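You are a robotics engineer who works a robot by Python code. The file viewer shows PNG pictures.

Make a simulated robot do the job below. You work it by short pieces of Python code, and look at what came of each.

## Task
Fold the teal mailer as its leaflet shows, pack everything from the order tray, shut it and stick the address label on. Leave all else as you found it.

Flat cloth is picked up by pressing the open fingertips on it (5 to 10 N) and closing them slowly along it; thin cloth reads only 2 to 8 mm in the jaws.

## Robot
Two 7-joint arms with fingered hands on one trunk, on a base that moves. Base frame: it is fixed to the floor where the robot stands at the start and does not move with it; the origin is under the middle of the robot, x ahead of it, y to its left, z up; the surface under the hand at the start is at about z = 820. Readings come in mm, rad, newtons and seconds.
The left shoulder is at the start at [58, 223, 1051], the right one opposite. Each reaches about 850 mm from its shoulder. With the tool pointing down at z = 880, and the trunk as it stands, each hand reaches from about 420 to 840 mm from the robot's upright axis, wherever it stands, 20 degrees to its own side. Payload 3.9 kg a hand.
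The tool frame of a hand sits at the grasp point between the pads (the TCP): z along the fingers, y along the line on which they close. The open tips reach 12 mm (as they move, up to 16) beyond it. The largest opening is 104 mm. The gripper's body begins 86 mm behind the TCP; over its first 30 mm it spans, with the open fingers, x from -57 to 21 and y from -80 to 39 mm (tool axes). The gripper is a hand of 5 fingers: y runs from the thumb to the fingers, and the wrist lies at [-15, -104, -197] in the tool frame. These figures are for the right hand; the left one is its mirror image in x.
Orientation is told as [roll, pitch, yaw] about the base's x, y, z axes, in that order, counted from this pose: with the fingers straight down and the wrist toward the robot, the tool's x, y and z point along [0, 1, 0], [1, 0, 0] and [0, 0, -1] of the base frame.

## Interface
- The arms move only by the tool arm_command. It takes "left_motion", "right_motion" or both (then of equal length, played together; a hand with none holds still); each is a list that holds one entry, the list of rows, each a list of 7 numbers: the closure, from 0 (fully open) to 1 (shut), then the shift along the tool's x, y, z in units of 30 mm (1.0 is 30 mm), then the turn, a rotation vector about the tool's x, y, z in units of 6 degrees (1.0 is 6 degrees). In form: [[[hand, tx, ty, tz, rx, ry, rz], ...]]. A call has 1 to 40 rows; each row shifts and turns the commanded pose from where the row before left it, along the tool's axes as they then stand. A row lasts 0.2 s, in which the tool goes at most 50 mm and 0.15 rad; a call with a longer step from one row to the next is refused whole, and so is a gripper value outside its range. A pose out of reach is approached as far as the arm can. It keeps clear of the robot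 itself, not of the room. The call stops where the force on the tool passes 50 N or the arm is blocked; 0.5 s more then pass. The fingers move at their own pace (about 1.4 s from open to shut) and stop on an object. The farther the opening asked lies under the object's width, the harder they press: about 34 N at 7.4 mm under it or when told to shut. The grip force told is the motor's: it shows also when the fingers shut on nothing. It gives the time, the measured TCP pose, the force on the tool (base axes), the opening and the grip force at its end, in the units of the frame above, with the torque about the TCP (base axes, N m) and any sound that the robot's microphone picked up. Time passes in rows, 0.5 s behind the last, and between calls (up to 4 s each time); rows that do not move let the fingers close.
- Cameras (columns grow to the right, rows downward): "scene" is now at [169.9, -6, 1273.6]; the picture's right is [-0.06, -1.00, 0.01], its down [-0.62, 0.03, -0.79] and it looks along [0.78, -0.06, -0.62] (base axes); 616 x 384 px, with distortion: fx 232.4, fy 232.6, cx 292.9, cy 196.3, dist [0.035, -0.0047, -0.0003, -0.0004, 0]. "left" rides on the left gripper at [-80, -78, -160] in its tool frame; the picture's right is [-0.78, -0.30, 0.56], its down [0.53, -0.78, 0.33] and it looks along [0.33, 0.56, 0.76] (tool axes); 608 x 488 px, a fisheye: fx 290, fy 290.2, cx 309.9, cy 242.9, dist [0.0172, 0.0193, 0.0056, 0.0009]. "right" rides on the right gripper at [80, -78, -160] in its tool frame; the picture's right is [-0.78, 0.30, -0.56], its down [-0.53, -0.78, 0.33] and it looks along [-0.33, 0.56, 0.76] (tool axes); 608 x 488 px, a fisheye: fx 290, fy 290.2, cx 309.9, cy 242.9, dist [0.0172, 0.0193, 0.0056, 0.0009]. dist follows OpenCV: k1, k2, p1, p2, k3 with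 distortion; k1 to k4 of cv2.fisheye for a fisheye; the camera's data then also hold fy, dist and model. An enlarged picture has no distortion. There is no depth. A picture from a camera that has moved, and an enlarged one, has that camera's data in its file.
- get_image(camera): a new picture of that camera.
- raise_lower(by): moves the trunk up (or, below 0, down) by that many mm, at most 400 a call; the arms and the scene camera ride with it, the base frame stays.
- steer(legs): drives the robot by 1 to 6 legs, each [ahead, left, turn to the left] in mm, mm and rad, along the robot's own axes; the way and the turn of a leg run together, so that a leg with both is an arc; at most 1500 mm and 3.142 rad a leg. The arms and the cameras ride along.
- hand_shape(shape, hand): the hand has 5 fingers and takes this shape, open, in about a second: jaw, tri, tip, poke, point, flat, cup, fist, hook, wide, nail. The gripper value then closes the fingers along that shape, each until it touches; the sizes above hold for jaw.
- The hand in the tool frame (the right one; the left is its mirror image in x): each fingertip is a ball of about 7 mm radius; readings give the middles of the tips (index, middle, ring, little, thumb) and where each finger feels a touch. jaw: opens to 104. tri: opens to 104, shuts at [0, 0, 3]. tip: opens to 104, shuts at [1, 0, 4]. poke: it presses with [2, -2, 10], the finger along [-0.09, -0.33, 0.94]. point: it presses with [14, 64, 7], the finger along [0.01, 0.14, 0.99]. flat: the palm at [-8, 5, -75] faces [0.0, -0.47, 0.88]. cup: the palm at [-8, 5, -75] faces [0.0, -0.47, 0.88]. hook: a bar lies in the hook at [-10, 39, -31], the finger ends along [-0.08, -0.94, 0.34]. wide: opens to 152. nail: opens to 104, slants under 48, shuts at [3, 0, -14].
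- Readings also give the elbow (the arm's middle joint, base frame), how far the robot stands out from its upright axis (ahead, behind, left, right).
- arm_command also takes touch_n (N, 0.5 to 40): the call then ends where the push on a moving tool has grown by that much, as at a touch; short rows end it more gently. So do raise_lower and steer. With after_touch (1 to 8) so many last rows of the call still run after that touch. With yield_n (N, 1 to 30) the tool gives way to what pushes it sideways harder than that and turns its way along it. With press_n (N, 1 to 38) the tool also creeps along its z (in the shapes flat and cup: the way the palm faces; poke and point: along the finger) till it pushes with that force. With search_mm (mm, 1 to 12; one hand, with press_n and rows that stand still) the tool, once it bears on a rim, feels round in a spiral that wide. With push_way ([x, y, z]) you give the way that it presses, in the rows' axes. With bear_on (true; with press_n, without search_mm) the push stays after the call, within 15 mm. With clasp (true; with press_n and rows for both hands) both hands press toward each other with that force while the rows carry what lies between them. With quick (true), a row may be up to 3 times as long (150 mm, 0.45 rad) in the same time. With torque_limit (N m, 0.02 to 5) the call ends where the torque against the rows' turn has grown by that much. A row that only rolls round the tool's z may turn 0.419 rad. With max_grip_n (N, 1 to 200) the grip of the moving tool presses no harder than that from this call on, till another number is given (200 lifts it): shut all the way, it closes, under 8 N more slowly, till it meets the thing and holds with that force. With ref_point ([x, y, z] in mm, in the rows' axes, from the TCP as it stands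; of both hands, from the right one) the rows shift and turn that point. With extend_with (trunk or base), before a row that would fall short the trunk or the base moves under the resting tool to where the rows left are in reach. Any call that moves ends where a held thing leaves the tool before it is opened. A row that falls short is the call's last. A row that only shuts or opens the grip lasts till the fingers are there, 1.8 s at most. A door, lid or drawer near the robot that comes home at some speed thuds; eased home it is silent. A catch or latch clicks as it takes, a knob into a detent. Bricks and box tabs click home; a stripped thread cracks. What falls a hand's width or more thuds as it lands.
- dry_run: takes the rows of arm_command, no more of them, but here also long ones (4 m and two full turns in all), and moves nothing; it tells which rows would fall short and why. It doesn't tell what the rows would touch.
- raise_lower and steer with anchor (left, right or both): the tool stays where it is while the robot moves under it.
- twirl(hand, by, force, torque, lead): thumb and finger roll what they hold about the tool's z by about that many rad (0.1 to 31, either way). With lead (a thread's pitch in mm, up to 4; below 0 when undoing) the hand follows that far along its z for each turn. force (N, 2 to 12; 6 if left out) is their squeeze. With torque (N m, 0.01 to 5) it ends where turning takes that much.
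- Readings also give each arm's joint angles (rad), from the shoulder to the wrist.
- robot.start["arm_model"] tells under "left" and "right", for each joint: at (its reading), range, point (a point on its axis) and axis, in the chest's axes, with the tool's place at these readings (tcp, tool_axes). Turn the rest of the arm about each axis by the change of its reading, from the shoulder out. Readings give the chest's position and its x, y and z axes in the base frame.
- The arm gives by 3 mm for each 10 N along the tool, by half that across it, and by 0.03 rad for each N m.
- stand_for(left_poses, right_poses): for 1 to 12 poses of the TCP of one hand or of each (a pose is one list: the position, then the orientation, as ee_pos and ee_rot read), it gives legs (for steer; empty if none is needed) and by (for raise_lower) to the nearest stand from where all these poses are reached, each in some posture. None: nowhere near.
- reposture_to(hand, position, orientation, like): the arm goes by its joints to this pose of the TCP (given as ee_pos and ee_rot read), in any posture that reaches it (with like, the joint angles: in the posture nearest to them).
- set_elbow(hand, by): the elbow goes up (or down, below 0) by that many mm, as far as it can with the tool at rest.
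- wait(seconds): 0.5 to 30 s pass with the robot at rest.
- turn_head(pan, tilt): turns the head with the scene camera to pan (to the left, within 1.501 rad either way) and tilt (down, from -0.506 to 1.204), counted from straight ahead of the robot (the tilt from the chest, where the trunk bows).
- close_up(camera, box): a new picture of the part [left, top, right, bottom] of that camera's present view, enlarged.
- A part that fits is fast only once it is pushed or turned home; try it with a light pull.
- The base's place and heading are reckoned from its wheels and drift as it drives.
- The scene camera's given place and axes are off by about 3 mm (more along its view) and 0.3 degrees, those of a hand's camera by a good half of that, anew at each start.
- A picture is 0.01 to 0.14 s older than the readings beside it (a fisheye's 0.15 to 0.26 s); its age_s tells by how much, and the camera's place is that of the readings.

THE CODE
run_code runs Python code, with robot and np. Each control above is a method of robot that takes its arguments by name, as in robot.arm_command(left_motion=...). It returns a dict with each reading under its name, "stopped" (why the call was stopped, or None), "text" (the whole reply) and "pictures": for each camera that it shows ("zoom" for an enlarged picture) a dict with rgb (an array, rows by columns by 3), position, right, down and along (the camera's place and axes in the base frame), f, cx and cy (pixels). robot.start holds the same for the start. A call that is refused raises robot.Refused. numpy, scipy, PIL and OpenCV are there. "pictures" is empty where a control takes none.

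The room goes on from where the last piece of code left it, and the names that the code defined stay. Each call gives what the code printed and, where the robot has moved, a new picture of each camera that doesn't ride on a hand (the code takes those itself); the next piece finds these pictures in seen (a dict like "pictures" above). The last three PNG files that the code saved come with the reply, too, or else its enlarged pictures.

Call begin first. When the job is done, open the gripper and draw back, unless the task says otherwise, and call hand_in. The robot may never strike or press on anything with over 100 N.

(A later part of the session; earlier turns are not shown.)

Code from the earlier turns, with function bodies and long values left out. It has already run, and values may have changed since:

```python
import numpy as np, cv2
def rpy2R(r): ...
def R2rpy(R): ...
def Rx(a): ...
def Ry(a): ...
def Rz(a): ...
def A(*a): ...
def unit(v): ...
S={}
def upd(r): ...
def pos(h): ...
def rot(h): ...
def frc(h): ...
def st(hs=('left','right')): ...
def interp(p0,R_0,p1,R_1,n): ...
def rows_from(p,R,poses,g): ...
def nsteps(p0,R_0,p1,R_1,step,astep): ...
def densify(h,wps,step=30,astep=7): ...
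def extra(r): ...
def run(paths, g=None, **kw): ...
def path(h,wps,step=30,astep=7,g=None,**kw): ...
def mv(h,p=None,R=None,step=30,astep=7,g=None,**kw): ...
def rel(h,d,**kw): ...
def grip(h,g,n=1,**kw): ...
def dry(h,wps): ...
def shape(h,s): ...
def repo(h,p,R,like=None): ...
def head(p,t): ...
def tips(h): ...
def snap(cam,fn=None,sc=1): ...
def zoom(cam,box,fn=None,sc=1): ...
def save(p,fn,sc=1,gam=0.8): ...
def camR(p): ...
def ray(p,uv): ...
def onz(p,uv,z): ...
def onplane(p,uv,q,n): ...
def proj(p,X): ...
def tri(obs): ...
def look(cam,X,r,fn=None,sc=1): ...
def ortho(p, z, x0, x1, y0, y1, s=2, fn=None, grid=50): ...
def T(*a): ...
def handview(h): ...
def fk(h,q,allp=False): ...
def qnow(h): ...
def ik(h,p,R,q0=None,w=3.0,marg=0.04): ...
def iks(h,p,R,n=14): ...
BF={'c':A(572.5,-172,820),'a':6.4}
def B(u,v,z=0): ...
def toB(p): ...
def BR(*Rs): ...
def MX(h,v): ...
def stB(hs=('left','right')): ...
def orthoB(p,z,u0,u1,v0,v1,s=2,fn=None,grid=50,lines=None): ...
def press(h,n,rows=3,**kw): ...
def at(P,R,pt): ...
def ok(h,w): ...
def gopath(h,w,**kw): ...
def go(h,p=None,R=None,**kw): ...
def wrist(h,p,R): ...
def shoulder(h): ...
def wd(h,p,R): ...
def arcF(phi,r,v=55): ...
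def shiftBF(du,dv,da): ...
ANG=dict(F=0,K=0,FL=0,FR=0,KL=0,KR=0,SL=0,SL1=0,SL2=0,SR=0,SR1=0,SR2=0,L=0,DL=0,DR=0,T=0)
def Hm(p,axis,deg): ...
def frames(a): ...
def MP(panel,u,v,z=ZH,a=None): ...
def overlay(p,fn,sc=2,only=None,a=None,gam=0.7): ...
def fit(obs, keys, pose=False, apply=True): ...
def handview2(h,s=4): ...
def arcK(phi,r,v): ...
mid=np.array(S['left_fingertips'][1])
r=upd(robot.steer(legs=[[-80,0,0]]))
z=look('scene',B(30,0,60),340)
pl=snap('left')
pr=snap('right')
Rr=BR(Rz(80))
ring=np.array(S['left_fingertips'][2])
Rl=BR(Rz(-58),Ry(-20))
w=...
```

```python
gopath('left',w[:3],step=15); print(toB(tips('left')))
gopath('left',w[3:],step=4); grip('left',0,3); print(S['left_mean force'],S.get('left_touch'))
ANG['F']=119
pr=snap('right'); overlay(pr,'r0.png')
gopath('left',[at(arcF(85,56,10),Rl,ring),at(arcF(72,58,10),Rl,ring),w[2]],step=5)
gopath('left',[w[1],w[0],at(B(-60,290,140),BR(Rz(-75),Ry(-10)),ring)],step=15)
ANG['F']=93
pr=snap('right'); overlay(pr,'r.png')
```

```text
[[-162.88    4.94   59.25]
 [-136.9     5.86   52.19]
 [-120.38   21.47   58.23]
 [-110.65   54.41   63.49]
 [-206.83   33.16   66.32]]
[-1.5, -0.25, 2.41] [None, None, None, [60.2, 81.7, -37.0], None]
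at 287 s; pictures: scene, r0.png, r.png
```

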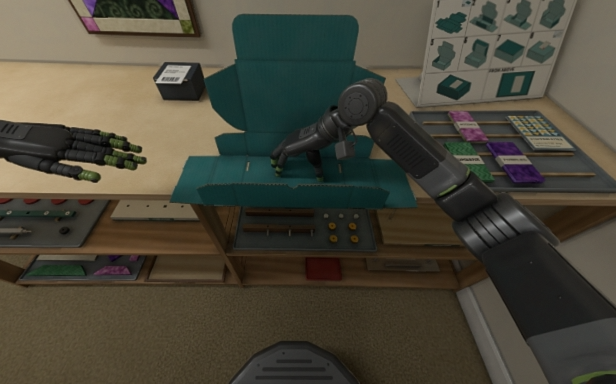

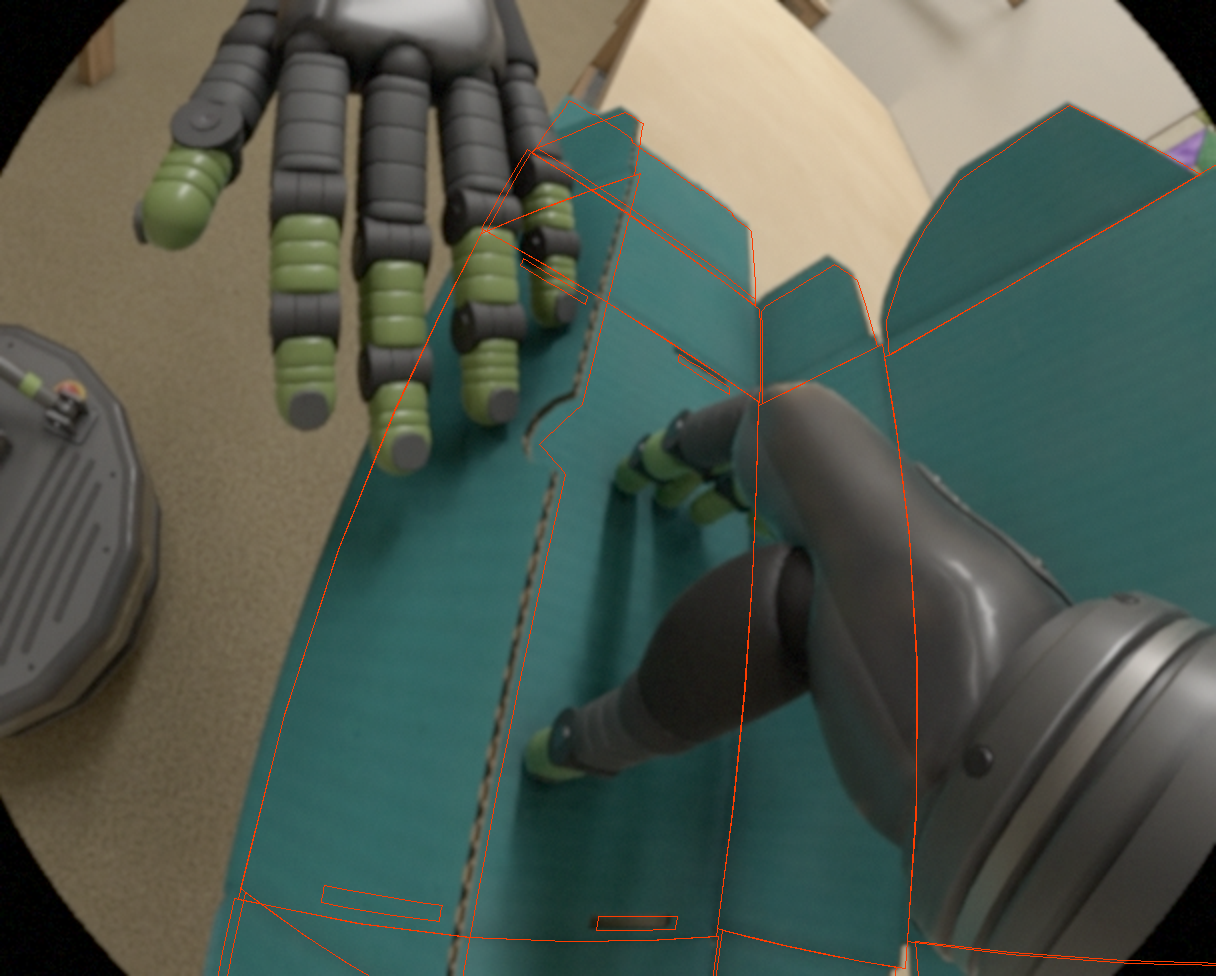

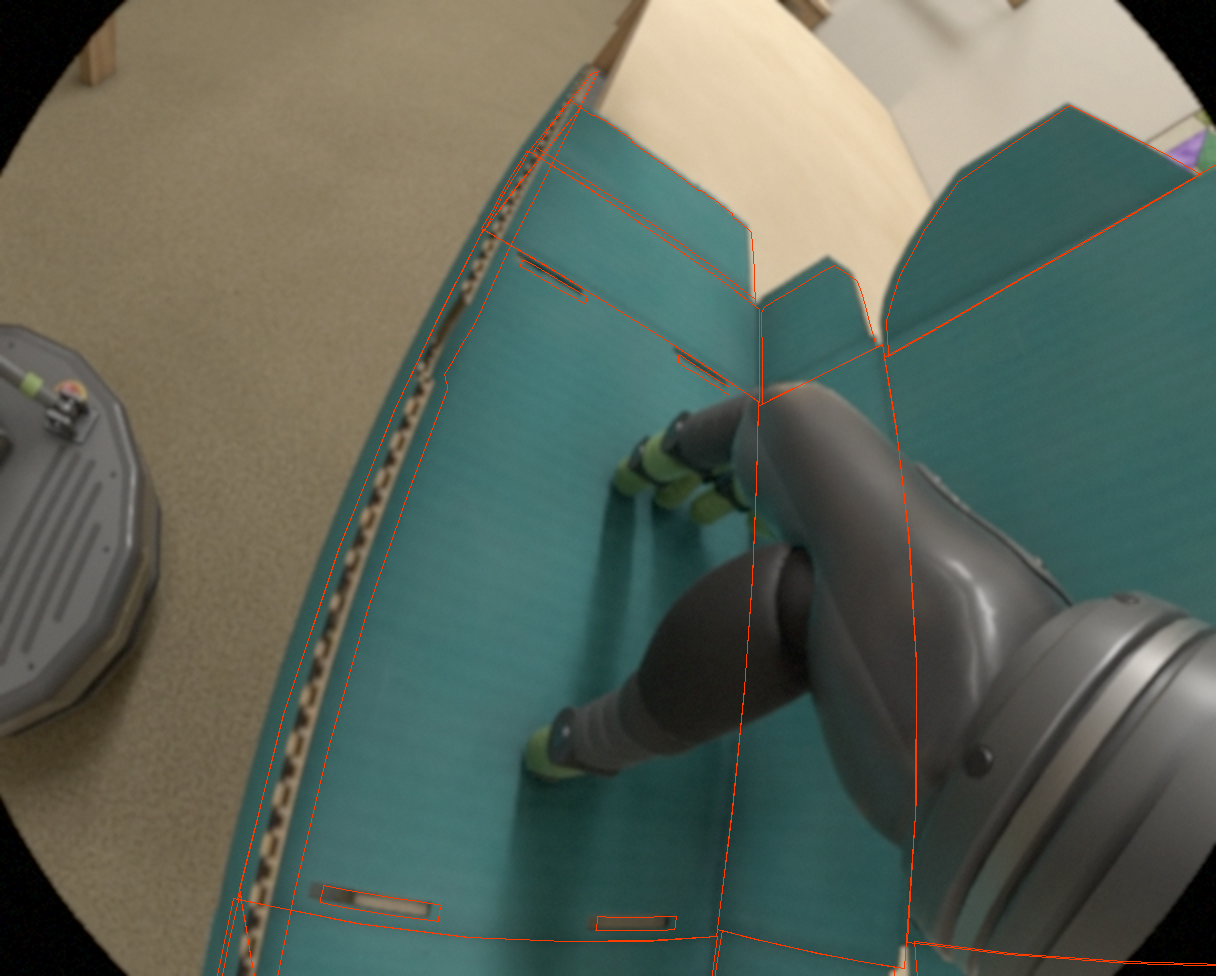

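```python
shiftBF(-1,0.5,0); ANG['F']=90
go('left',B(-40,330,110),BR(Rz(-70),Ry(-18)),step=20)
shape('left','point'); PT={'left':np.array(S['left_fingertips'][0])}; print(S['left_fingertips'])
def earpt(fb,s,th,r=58,z=36,off=9.5):
    # fb=+1 back, -1 front ; s=+1 left, -1 right
    t=np.radians(th); d=A(-fb*np.sin(t),s*np.cos(t),0); n=A(fb*np.cos(t),s*np.sin(t),0)
    return B(*(A(fb*82.5,s*123.5,z)+r*d+off*n))
def RH(s,yaw,pitch): return BR(Rz(-s*yaw),Ry(pitch))
h='left'; s=1; pt=PT[h]
pre=[at(B(106,s*250,70),RH(s,70,-18),pt),at(B(106,s*225,38),RH(s,70,-18),pt),at(B(106,s*183,36),RH(s,70,-18),pt)]
arc=[at(earpt(1,s,t),RH(s,70-20*min(1,t/90),-18),pt) for t in (0,15,30,45,60,75,90,103,115)]
print([wd(h,*x) for x in pre+arc],ok(h,pre+arc))
gopath(h,pre[:2],step=15); gopath(h,pre[2:],step=6,touch_n=4); print(toB(tips(h)))
gopath(h,arc[:5],step=6); grip(h,0,2); print(S[h+'_mean force'],S.get(h+'_touch'))
ANG['KL']=60
pl=snap('left'); overlay(pl,'l.png')
z=look('scene',B(20,100,40),200); overlay(z,'a.png')
```

```text
BF {'c': array([ 498.55, -169.14,  820.  ]), 'a': np.float64(-1.139912073374651)}
[[-13.1, 64.4, -1.3], [8.2, -8.1, -53.1], [25.3, -9.5, -57.0], [37.8, -10.5, -60.4], [-18.4, 33.8, -27.8]]
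[605, 597, 582, 568, 541, 514, 486, 459, 435, 414, 410, 409] True
[[105.18 184.07  35.41]
 [ 98.08 270.9   67.65]
 [111.64 280.49  72.07]
 [122.23 285.64  77.01]
 [ 88.89 219.13  51.76]]
[0.75, 1.01, -0.13] [[-19.0, 68.1, 5.8], None, None, None, None]
at 301 s; pictures: scene, l.png, a.png
```

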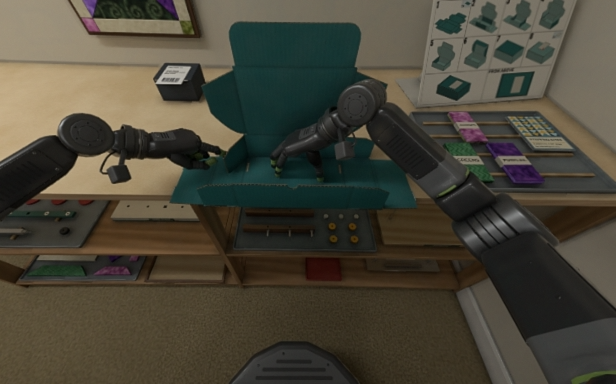

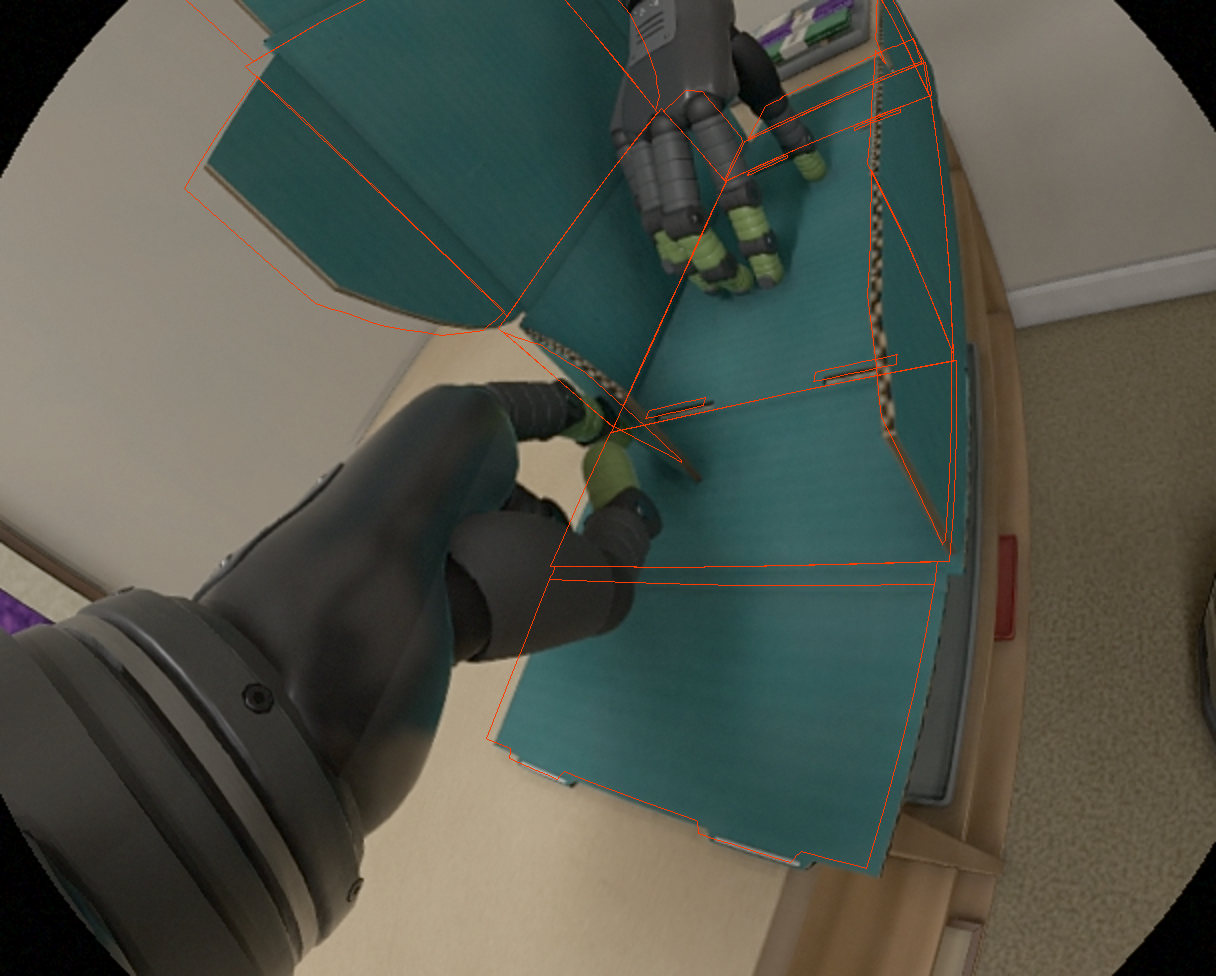

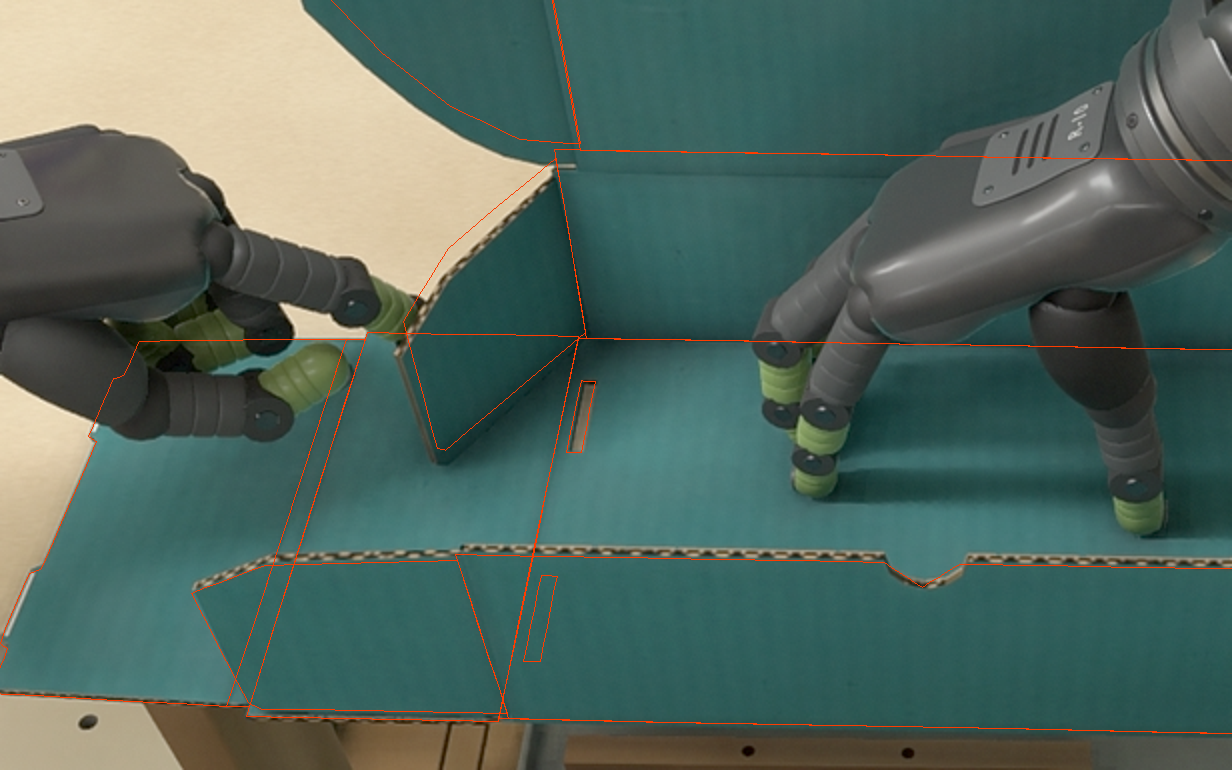

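```python
ANG['K']=91
gopath(h,arc[5:],step=6); grip(h,0,2); print(S[h+'_mean force'],S.get(h+'_touch'))
ANG['KL']=115
z=look('scene',B(20,100,40),200); overlay(z,'a0.png')
gopath(h,[arc[6],arc[4],at(B(10,215,50),RH(s,60,-18),pt)],step=8)
ANG['KL']=90
z=look('scene',B(20,100,40),200); overlay(z,'a.png')
```

```text
[0.22, 0.72, -0.07] [[-18.8, 67.9, 5.4], None, None, None, None]
at 309 s; pictures: scene, a0.png, a.png
```

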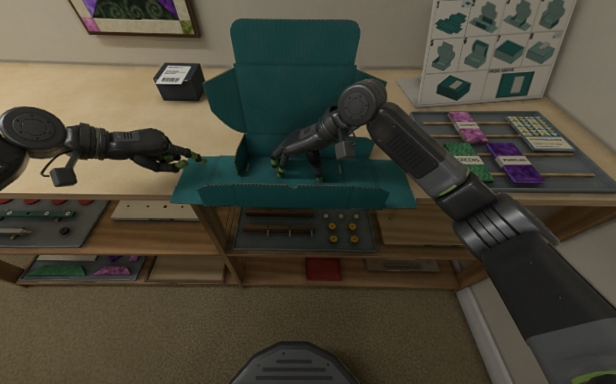

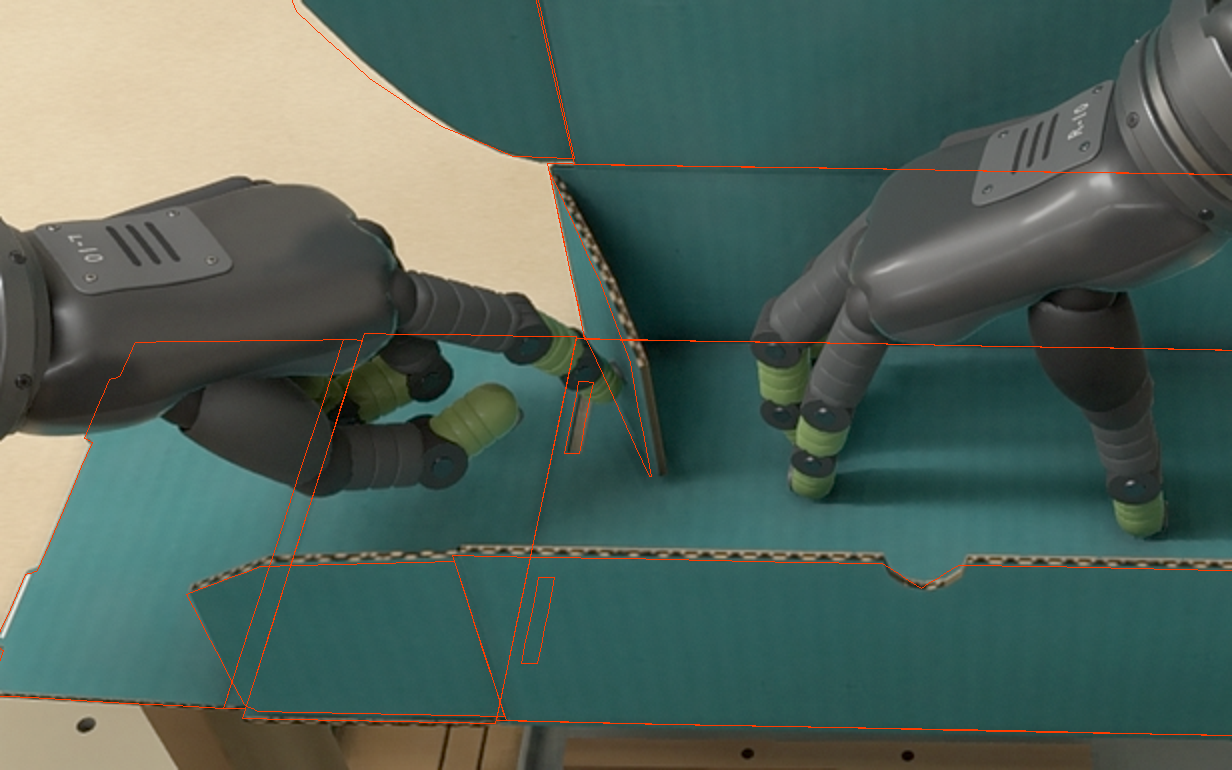

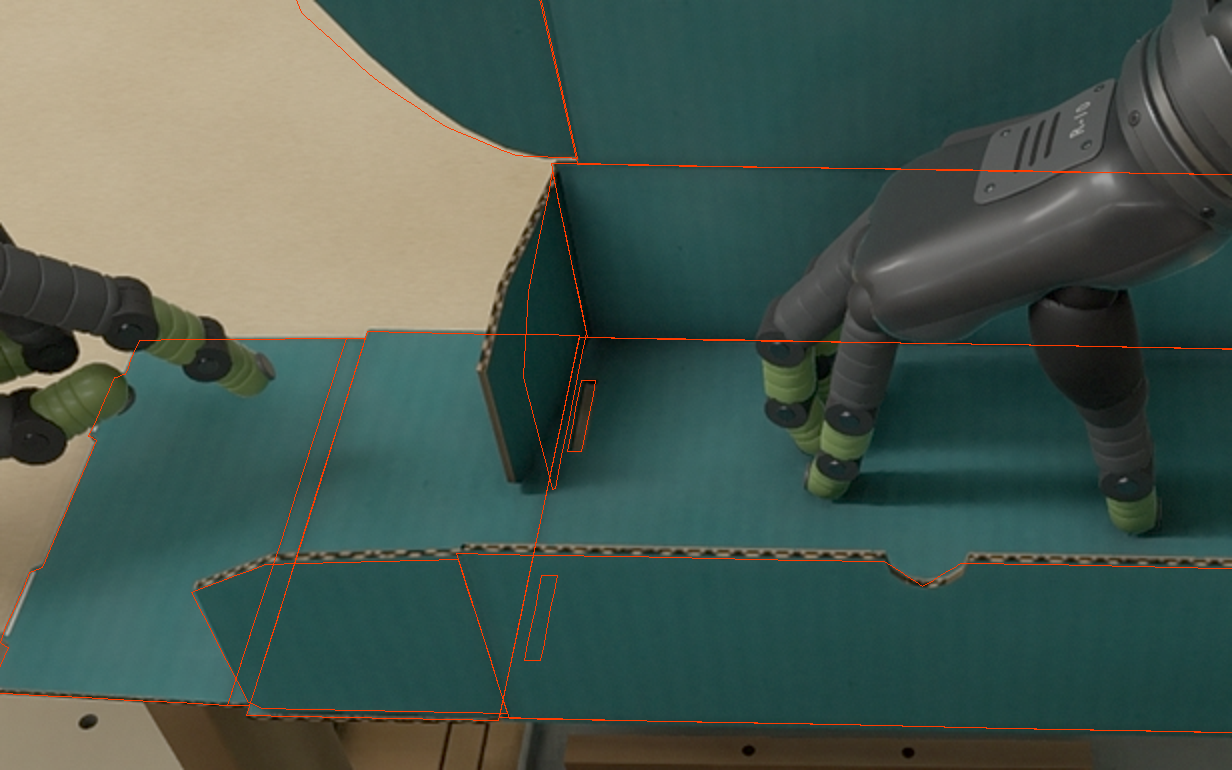

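```python
def backear(h,s,tmax,first=True):
    pt=PT[h]
    f=lambda t: at(earpt(1,s,t),RH(s,70-20*min(1,t/90),-18),pt)
    if first:
        pre=[at(B(106,s*250,70),RH(s,70,-18),pt),at(B(106,s*225,38),RH(s,70,-18),pt),at(B(106,s*183,36),RH(s,70,-18),pt)]
        gopath(h,pre[:2],step=15); r=gopath(h,pre[2:],step=6,touch_n=4); assert not r['stopped']
        ts=[0,15,30,45,60,75,90,103,115,tmax]
    else: ts=[60,75,90,103,115,tmax]
    gopath(h,[f(t) for t in ts],step=6); grip(h,0,2); print(S[h+'_mean force'],S.get(h+'_touch'))
    gopath(h,[f(110),f(90),f(65),at(B(10,s*215,50),RH(s,60,-18),pt)],step=8)
def frontear(h,s,tmax,first=True):
    pt=PT[h]; R=RH(s,65,-18)
    f=lambda t: at(earpt(-1,s,t),R,pt)
    if first:
        pre=[at(B(-10,s*260,110),R,pt),at(B(-108,s*240,100),R,pt),at(B(-108,s*200,45),R,pt),at(B(-104,s*183,36),R,pt)]
        print([wd(h,*x) for x in pre])
        gopath(h,pre[:2],step=15); r=gopath(h,pre[2:],step=8,touch_n=4); assert not r['stopped']
        ts=[0,15,30,45,60,75,90,103,115,tmax]
    else: ts=[60,75,90,103,115,tmax]
    gopath(h,[f(t) for t in ts],step=6); grip(h,0,2); print(S[h+'_mean force'],S.get(h+'_touch'))
    gopath(h,[f(110),f(90),f(65),at(B(-20,s*215,50),R,pt)],step=8)
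backear('left',1,125,False)
z=look('scene',B(20,100,40),200); overlay(z,'a0.png')
frontear('left',1,122)
ANG['FL']=90
z=look('scene',B(20,100,40),200); overlay(z,'a.png')
```

```text
[-0.4, 1.06, -0.15] [[-9.4, 70.0, 4.7], None, None, None, None]
[487, 395, 376, 372]
[0.49, 0.69, -0.09] [[-17.6, 67.7, 6.1], None, None, None, None]
at 338 s; pictures: scene, a0.png, a.png
```

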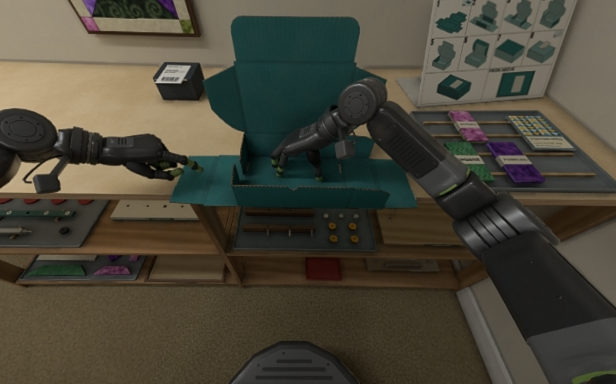

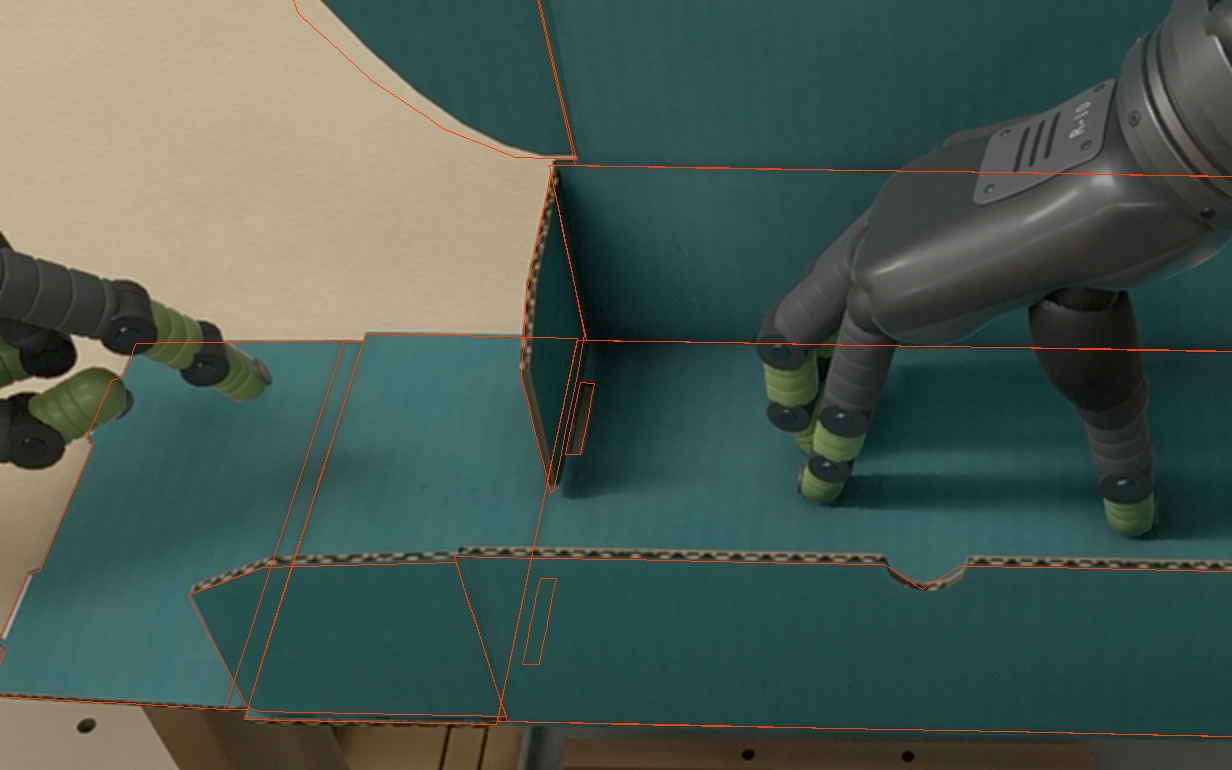

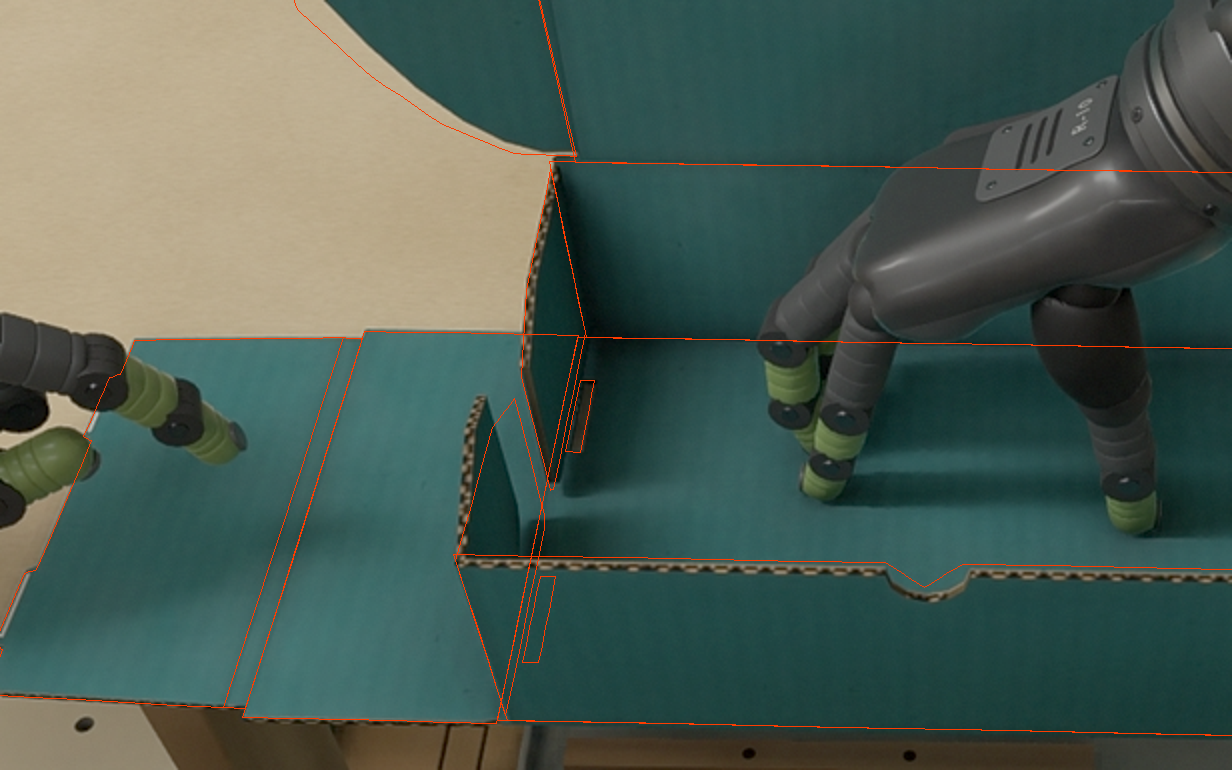

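```python
frontear('left',1,128,False)
ANG['F']=87
z=look('scene',B(20,100,40),200); overlay(z,'a0.png')
go('left',B(-20,290,150),RH(1,70,0),step=20); shape('left','jaw'); grip('left',0.1)
rel('right',[0,0,15],step=5)
gopath('right',[(B(-5,-10,125),None),(B(-20,-200,150),RH(-1,70,0)),(B(-40,-330,120),RH(-1,70,-18))],step=20)
shape('right','point'); PT['right']=np.array(S['right_fingertips'][0]); print(S['right_fingertips'])
def hold(h,u=0,v=0,yaw=80,n=18,g=0.1,zup=130):
    s=1 if h=='left' else -1; R=RH(s,yaw,0)
    gopath(h,[(B(u-5,v,zup),R),(B(u,v,35),R)],step=20,g=g)
    go(h,B(u,v,17),R,step=5); press(h,n,rows=7,bear_on=True); stB(h)
def unhold(h,zup=130):
    rel(h,[0,0,15],step=5); p=toB(pos(h)); go(h,B(p[0]-5,p[1],zup),step=20)
hold('left',0,10)
z=look('scene',B(20,-50,40),260); overlay(z,'a.png')
```

```text
[0.07, 0.95, 0.4] [[-18.5, 68.4, 5.0], None, None, None, None]
  >> stopped in row 3 (right hand): the held thing left the tool; the commanded pose is now the measured one
[[13.8, 64.3, 0.0], [-9.2, -7.5, -52.2], [-24.6, -9.7, -58.9], [-37.0, -9.7, -62.1], [17.3, 33.8, -28.1]]
left tcpB [-3.6  7.5 12.9] FB [-2.4  4.8 18.7] w 90.2 g 0.1 q [ 1.48  0.47 -1.26  1.5   1.63 -1.14 -0.5 ] stop None
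at 367 s; pictures: scene, a0.png, a.png
```

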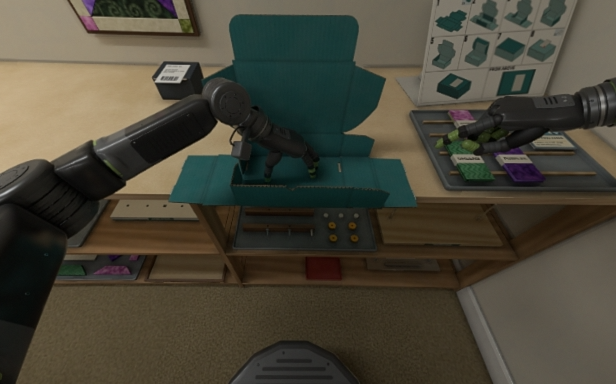

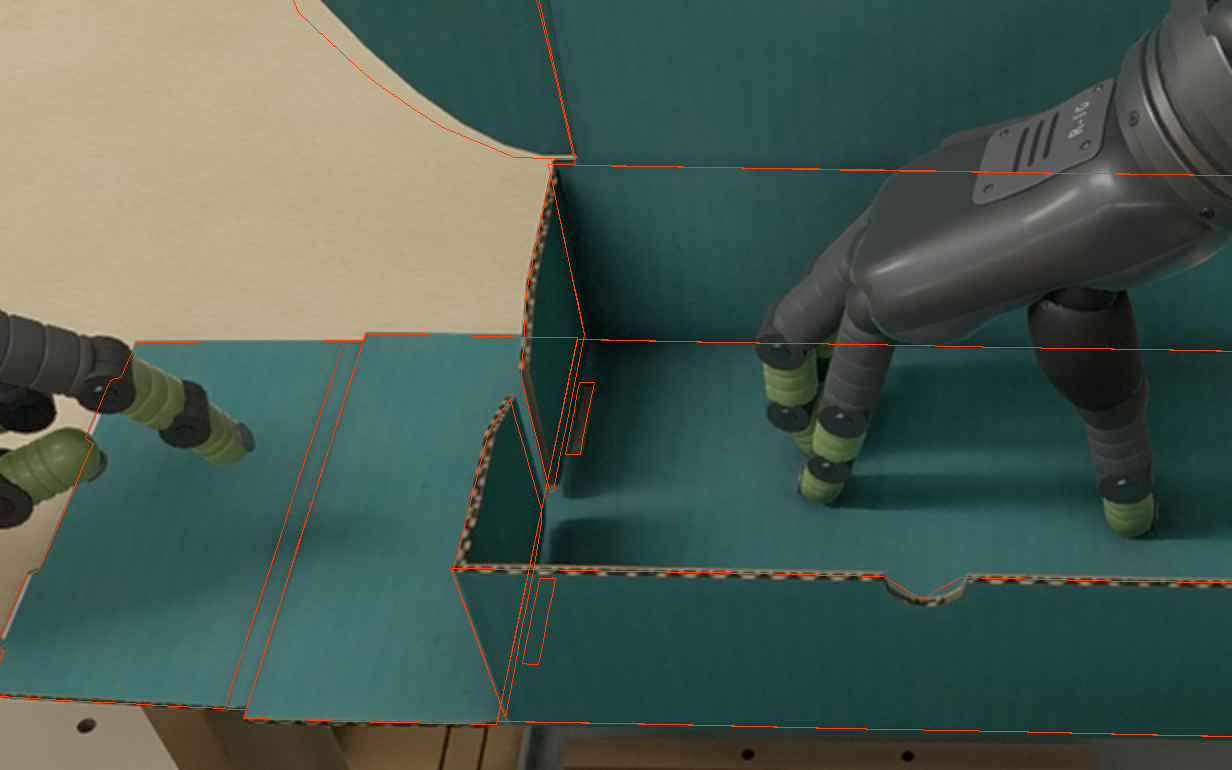

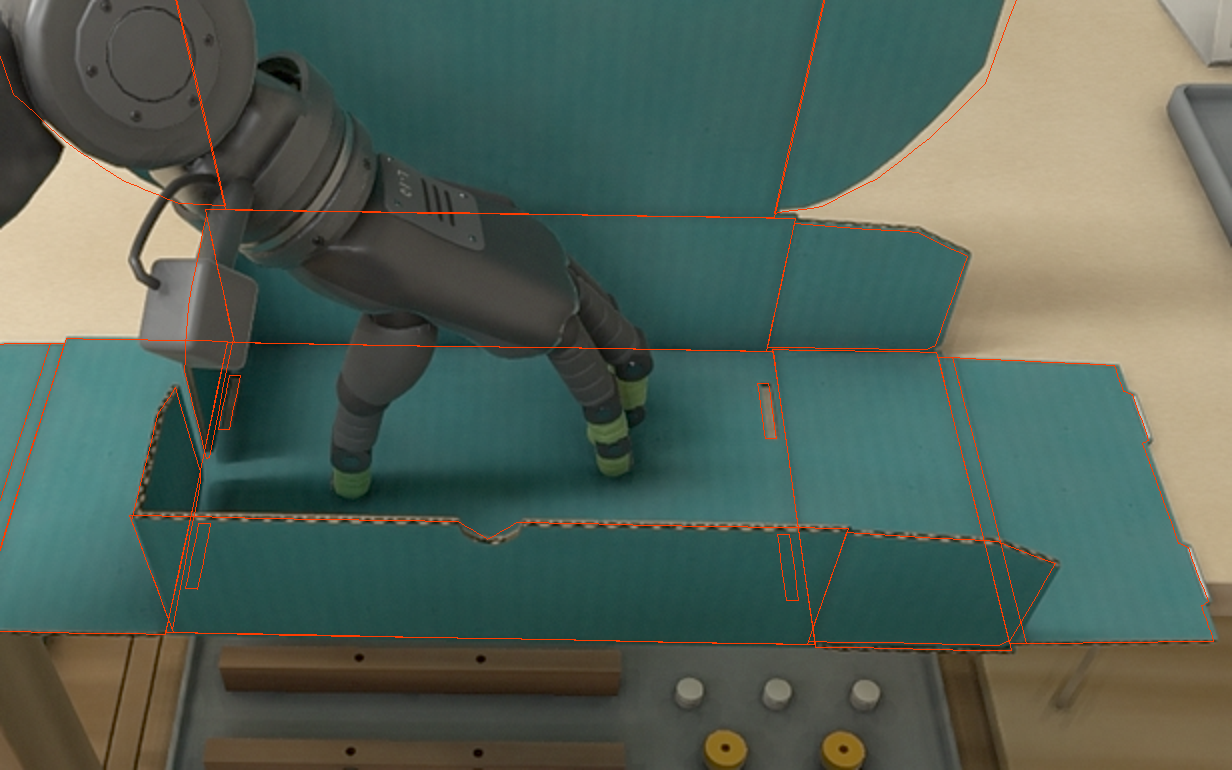

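```python
backear('right',-1,124,True)
ANG['KR']=90
z=look('scene',B(20,-100,40),200); overlay(z,'a0.png')
frontear('right',-1,126,True)
ANG['FR']=90
z=look('scene',B(20,-100,40),200); overlay(z,'a.png')
```

```text
[-0.32, -0.64, -0.29] [[19.1, 67.6, 4.4], None, None, None, None]
[467, 374, 356, 353]
[0.2, -1.13, 0.02] [[20.0, 67.2, 5.1], None, None, None, None]
at 404 s; pictures: scene, a0.png, a.png
```

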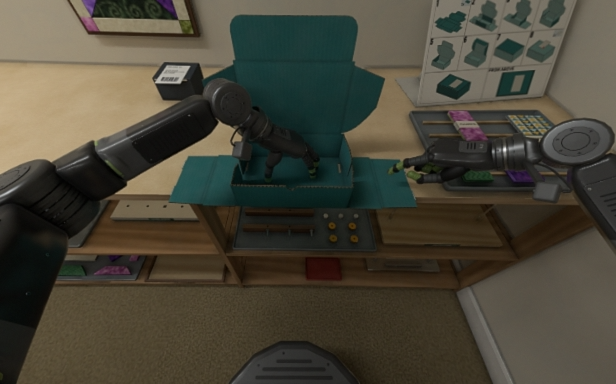

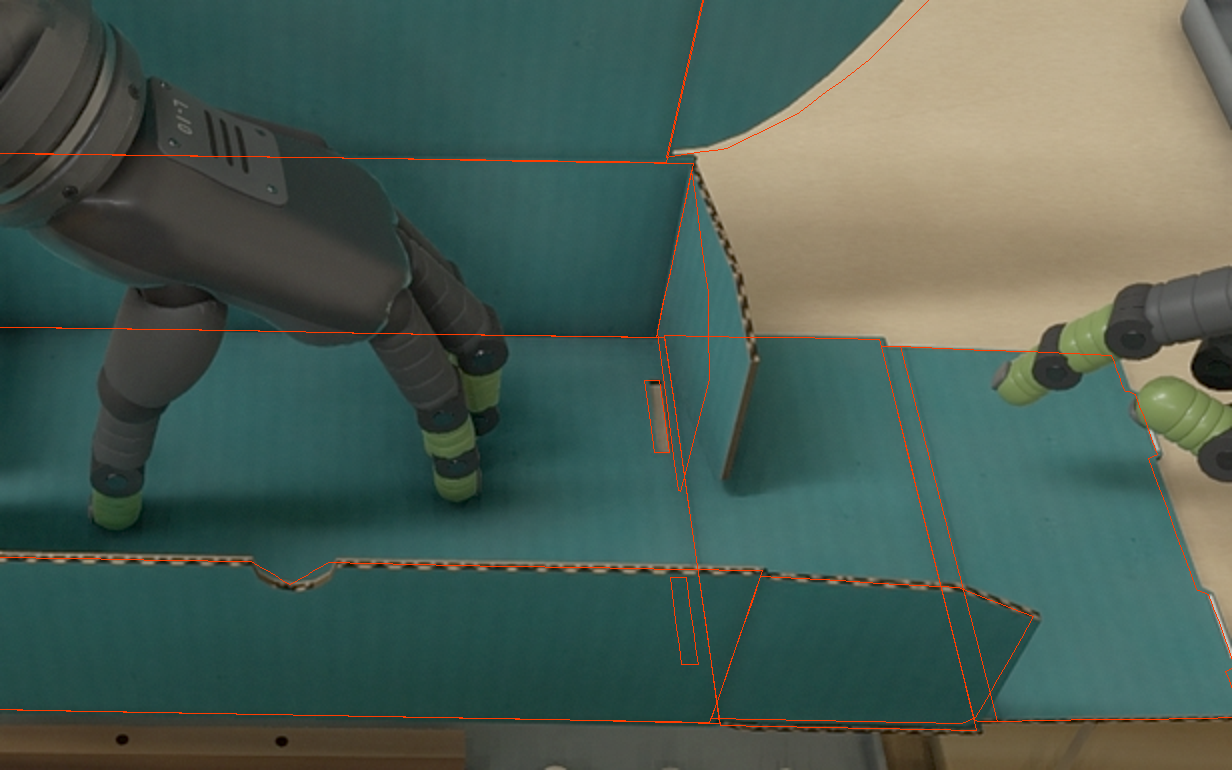

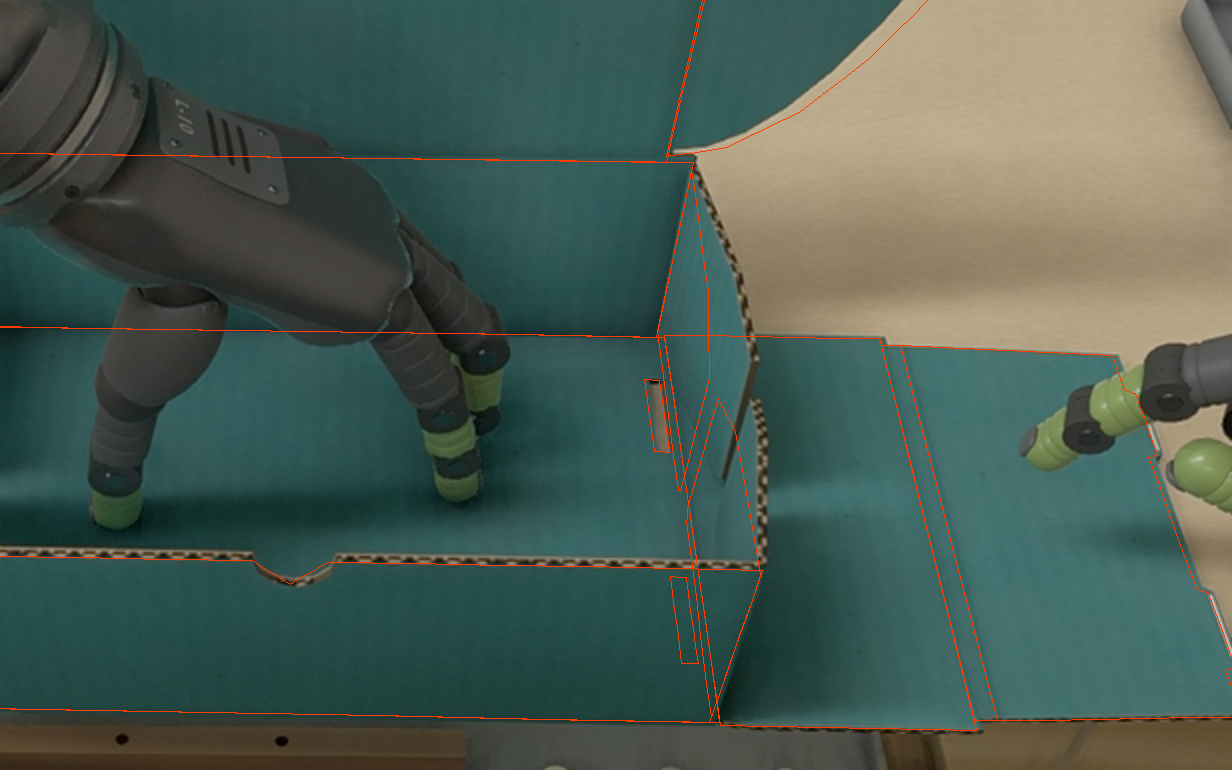

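```python
h='right'; s=-1; pt=PT[h]
f=lambda t: at(earpt(1,s,t),RH(s,62,-18),pt)
gopath(h,[at(B(20,s*215,50),RH(s,62,-18),pt)]+[f(t) for t in (60,75,90,103,115,125,133)],step=6); grip(h,0,2); print(S[h+'_mean force'],S.get(h+'_touch'))
gopath(h,[f(110),f(90),f(65),at(B(10,s*215,50),RH(s,60,-18),pt),at(B(-30,s*215,50),RH(s,65,-18),pt)],step=8)
z=look('scene',B(20,-100,40),200); overlay(z,'a0.png')
frontear('right',-1,133,False)
z=look('scene',B(20,-100,40),200); overlay(z,'a.png')
```

```text
[-0.94, -0.4, 0.7] [[10.3, 66.5, 6.0], None, None, None, None]
[0.52, -0.65, -0.09] [[18.0, 67.7, 5.6], None, None, None, None]
at 427 s; pictures: scene, a0.png, a.png
```

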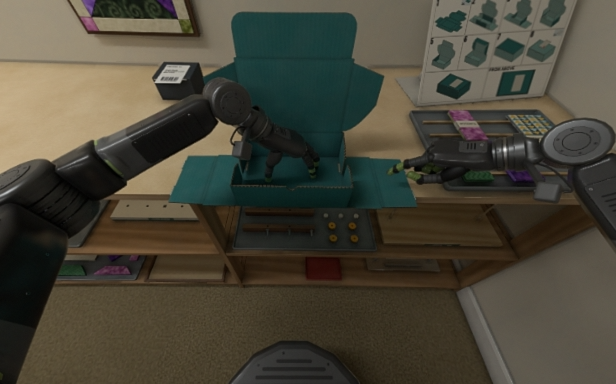

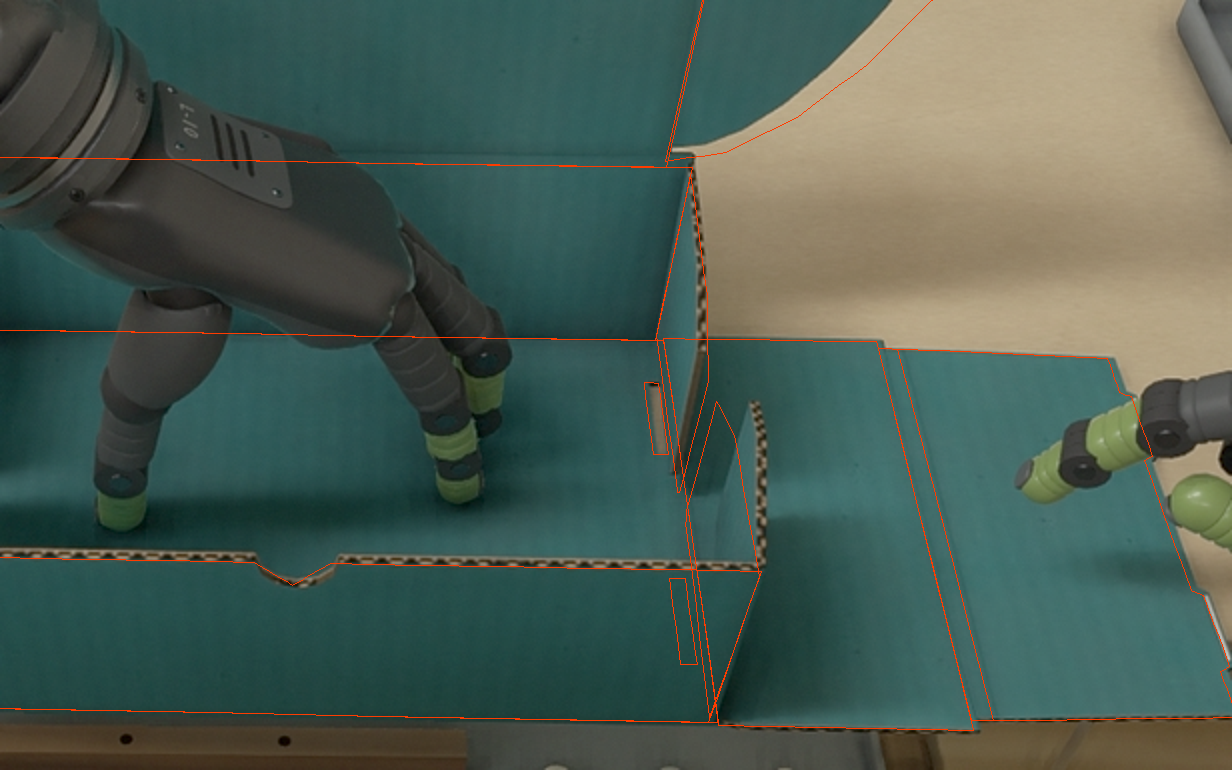

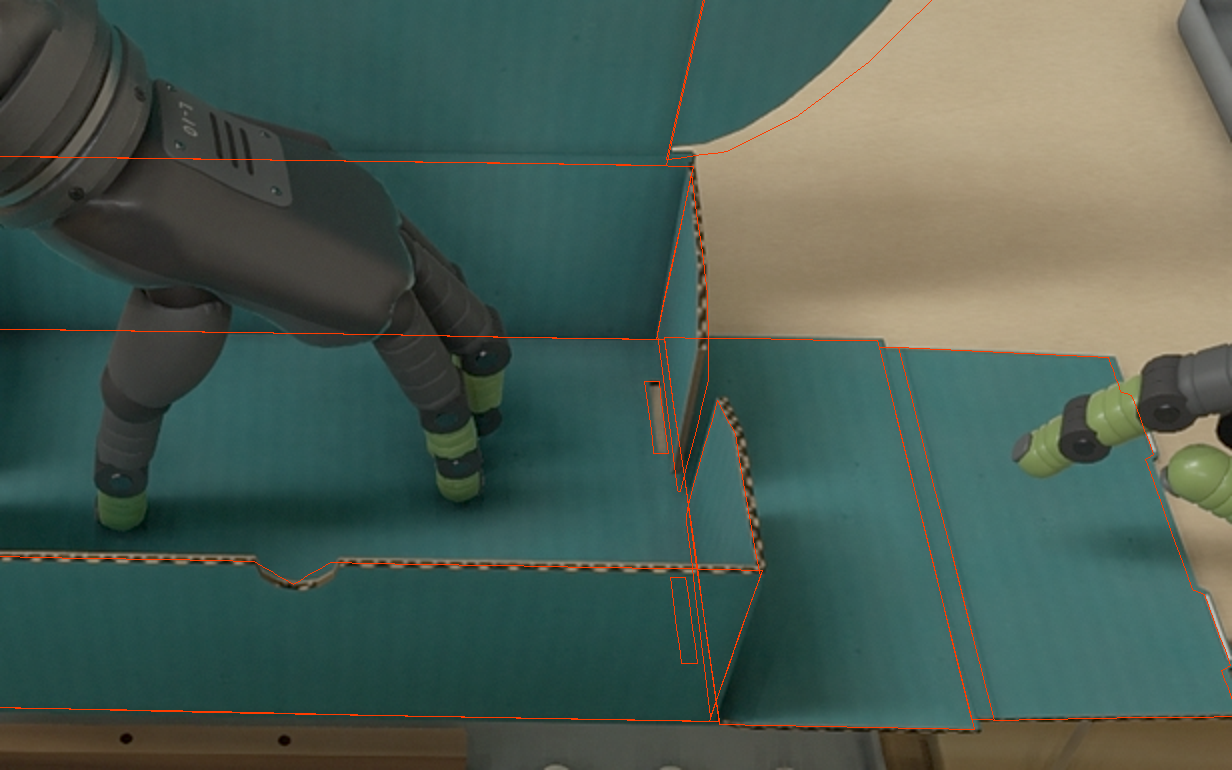

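```python
ANG['K']=85.5; ANG['KR']=91
def sidept(s,phi,r,u): return B(u,s*(126.5+r*np.cos(np.radians(phi))),1.5+r*np.sin(np.radians(phi)))
def liftside(h,s):
    go(h,B(-80,s*300,110),RH(s,65,-20),step=15)
    shape(h,'flat'); grip(h,0,2); ring=np.array(S[h+'_fingertips'][2])
    R=RH(s,42,-22)
    w=[at(B(-115,s*200,90),R,ring),at(B(-115,s*195,-22),R,ring),at(B(-67,s*185,-22),R,ring)]
    print([wd(h,*x) for x in w])
    gopath(h,w[:2],step=15); r=gopath(h,w[2:],step=6,touch_n=4); print(toB(tips(h))); assert not r['stopped']
    gopath(h,[at(sidept(s,p,60,-66),R,ring) for p in (-10,5,20)],step=5); grip(h,0,2); print(S[h+'_mean force'],S.get(h+'_touch'))
    return R,ring
R,ring=liftside('right',-1)
ANG['SR']=32
z=look('scene',B(0,-130,40),240); overlay(z,'a.png')
```

```text
[211, 262, 291]
DRY right right hand would fall short: row 1, 2 (row 1: joint 4 at its end (1 is at the shoulder); short by 22.0 mm and 0.052 rad; another posture of the arm reaches the last pose; with extend_with the robot looks for a place from which the rows are in reach)
Traceback (most recent call last):
  File "code48", line 12, in <module>
    R,ring=liftside('right',-1)
           ~~~~~~~~^^^^^^^^^^^^
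  File "code48", line 9, in liftside
    gopath(h,w[:2],step=15); r=gopath(h,w[2:],step=6,touch_n=4); print(toB(tips(h))); assert not r['stopped']
    ~~~~~~^^^^^^^^^^^^^^^^^
  File "code15", line 8, in gopath
    if not ok(h,w): raise RuntimeError('not reachable')
                    ^^^^^^^^^^^^^^^^^^^^^^^^^^^^^^^^^^^
RuntimeError: not reachable
at 431 s; pictures: scene
```

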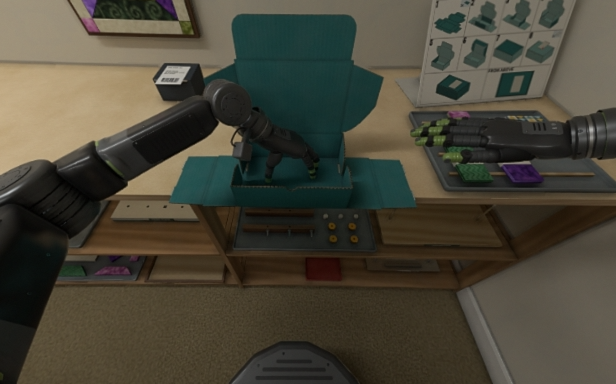

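```python
def liftside(h,s):
    ring=np.array(S[h+'_fingertips'][2])
    R=RH(s,48,-22)
    w=[at(B(-120,s*260,60),RH(s,56,-22),ring),at(B(-120,s*215,10),RH(s,50,-22),ring),at(B(-115,s*195,-22),R,ring),at(B(-68,s*180,-22),R,ring)]
    print([wd(h,*x) for x in w])
    gopath(h,w[:3],step=15); r=gopath(h,w[3:],step=6,touch_n=4); print(toB(tips(h))); assert not r['stopped']
    gopath(h,[at(sidept(s,p,56,-67),R,ring) for p in (-10,5,20)],step=5); grip(h,0,2); print(S[h+'_mean force'],S.get(h+'_touch'))
    return R,ring
R,ring=liftside('right',-1)
ANG['SR']=32
z=look('scene',B(0,-130,40),240); overlay(z,'a.png')
```

```text
[313, 279, 282, 309]
[[-101.63 -149.    -24.34]
 [ -76.87 -156.7   -24.35]
 [ -66.85 -179.58  -24.49]
 [ -66.36 -212.35  -20.73]
 [-153.81 -163.76  -17.62]]
[-0.68, -1.19, -4.41] [None, [-7.5, 114.1, -20.4], None, None, None]
at 442 s; pictures: scene, a.png
```

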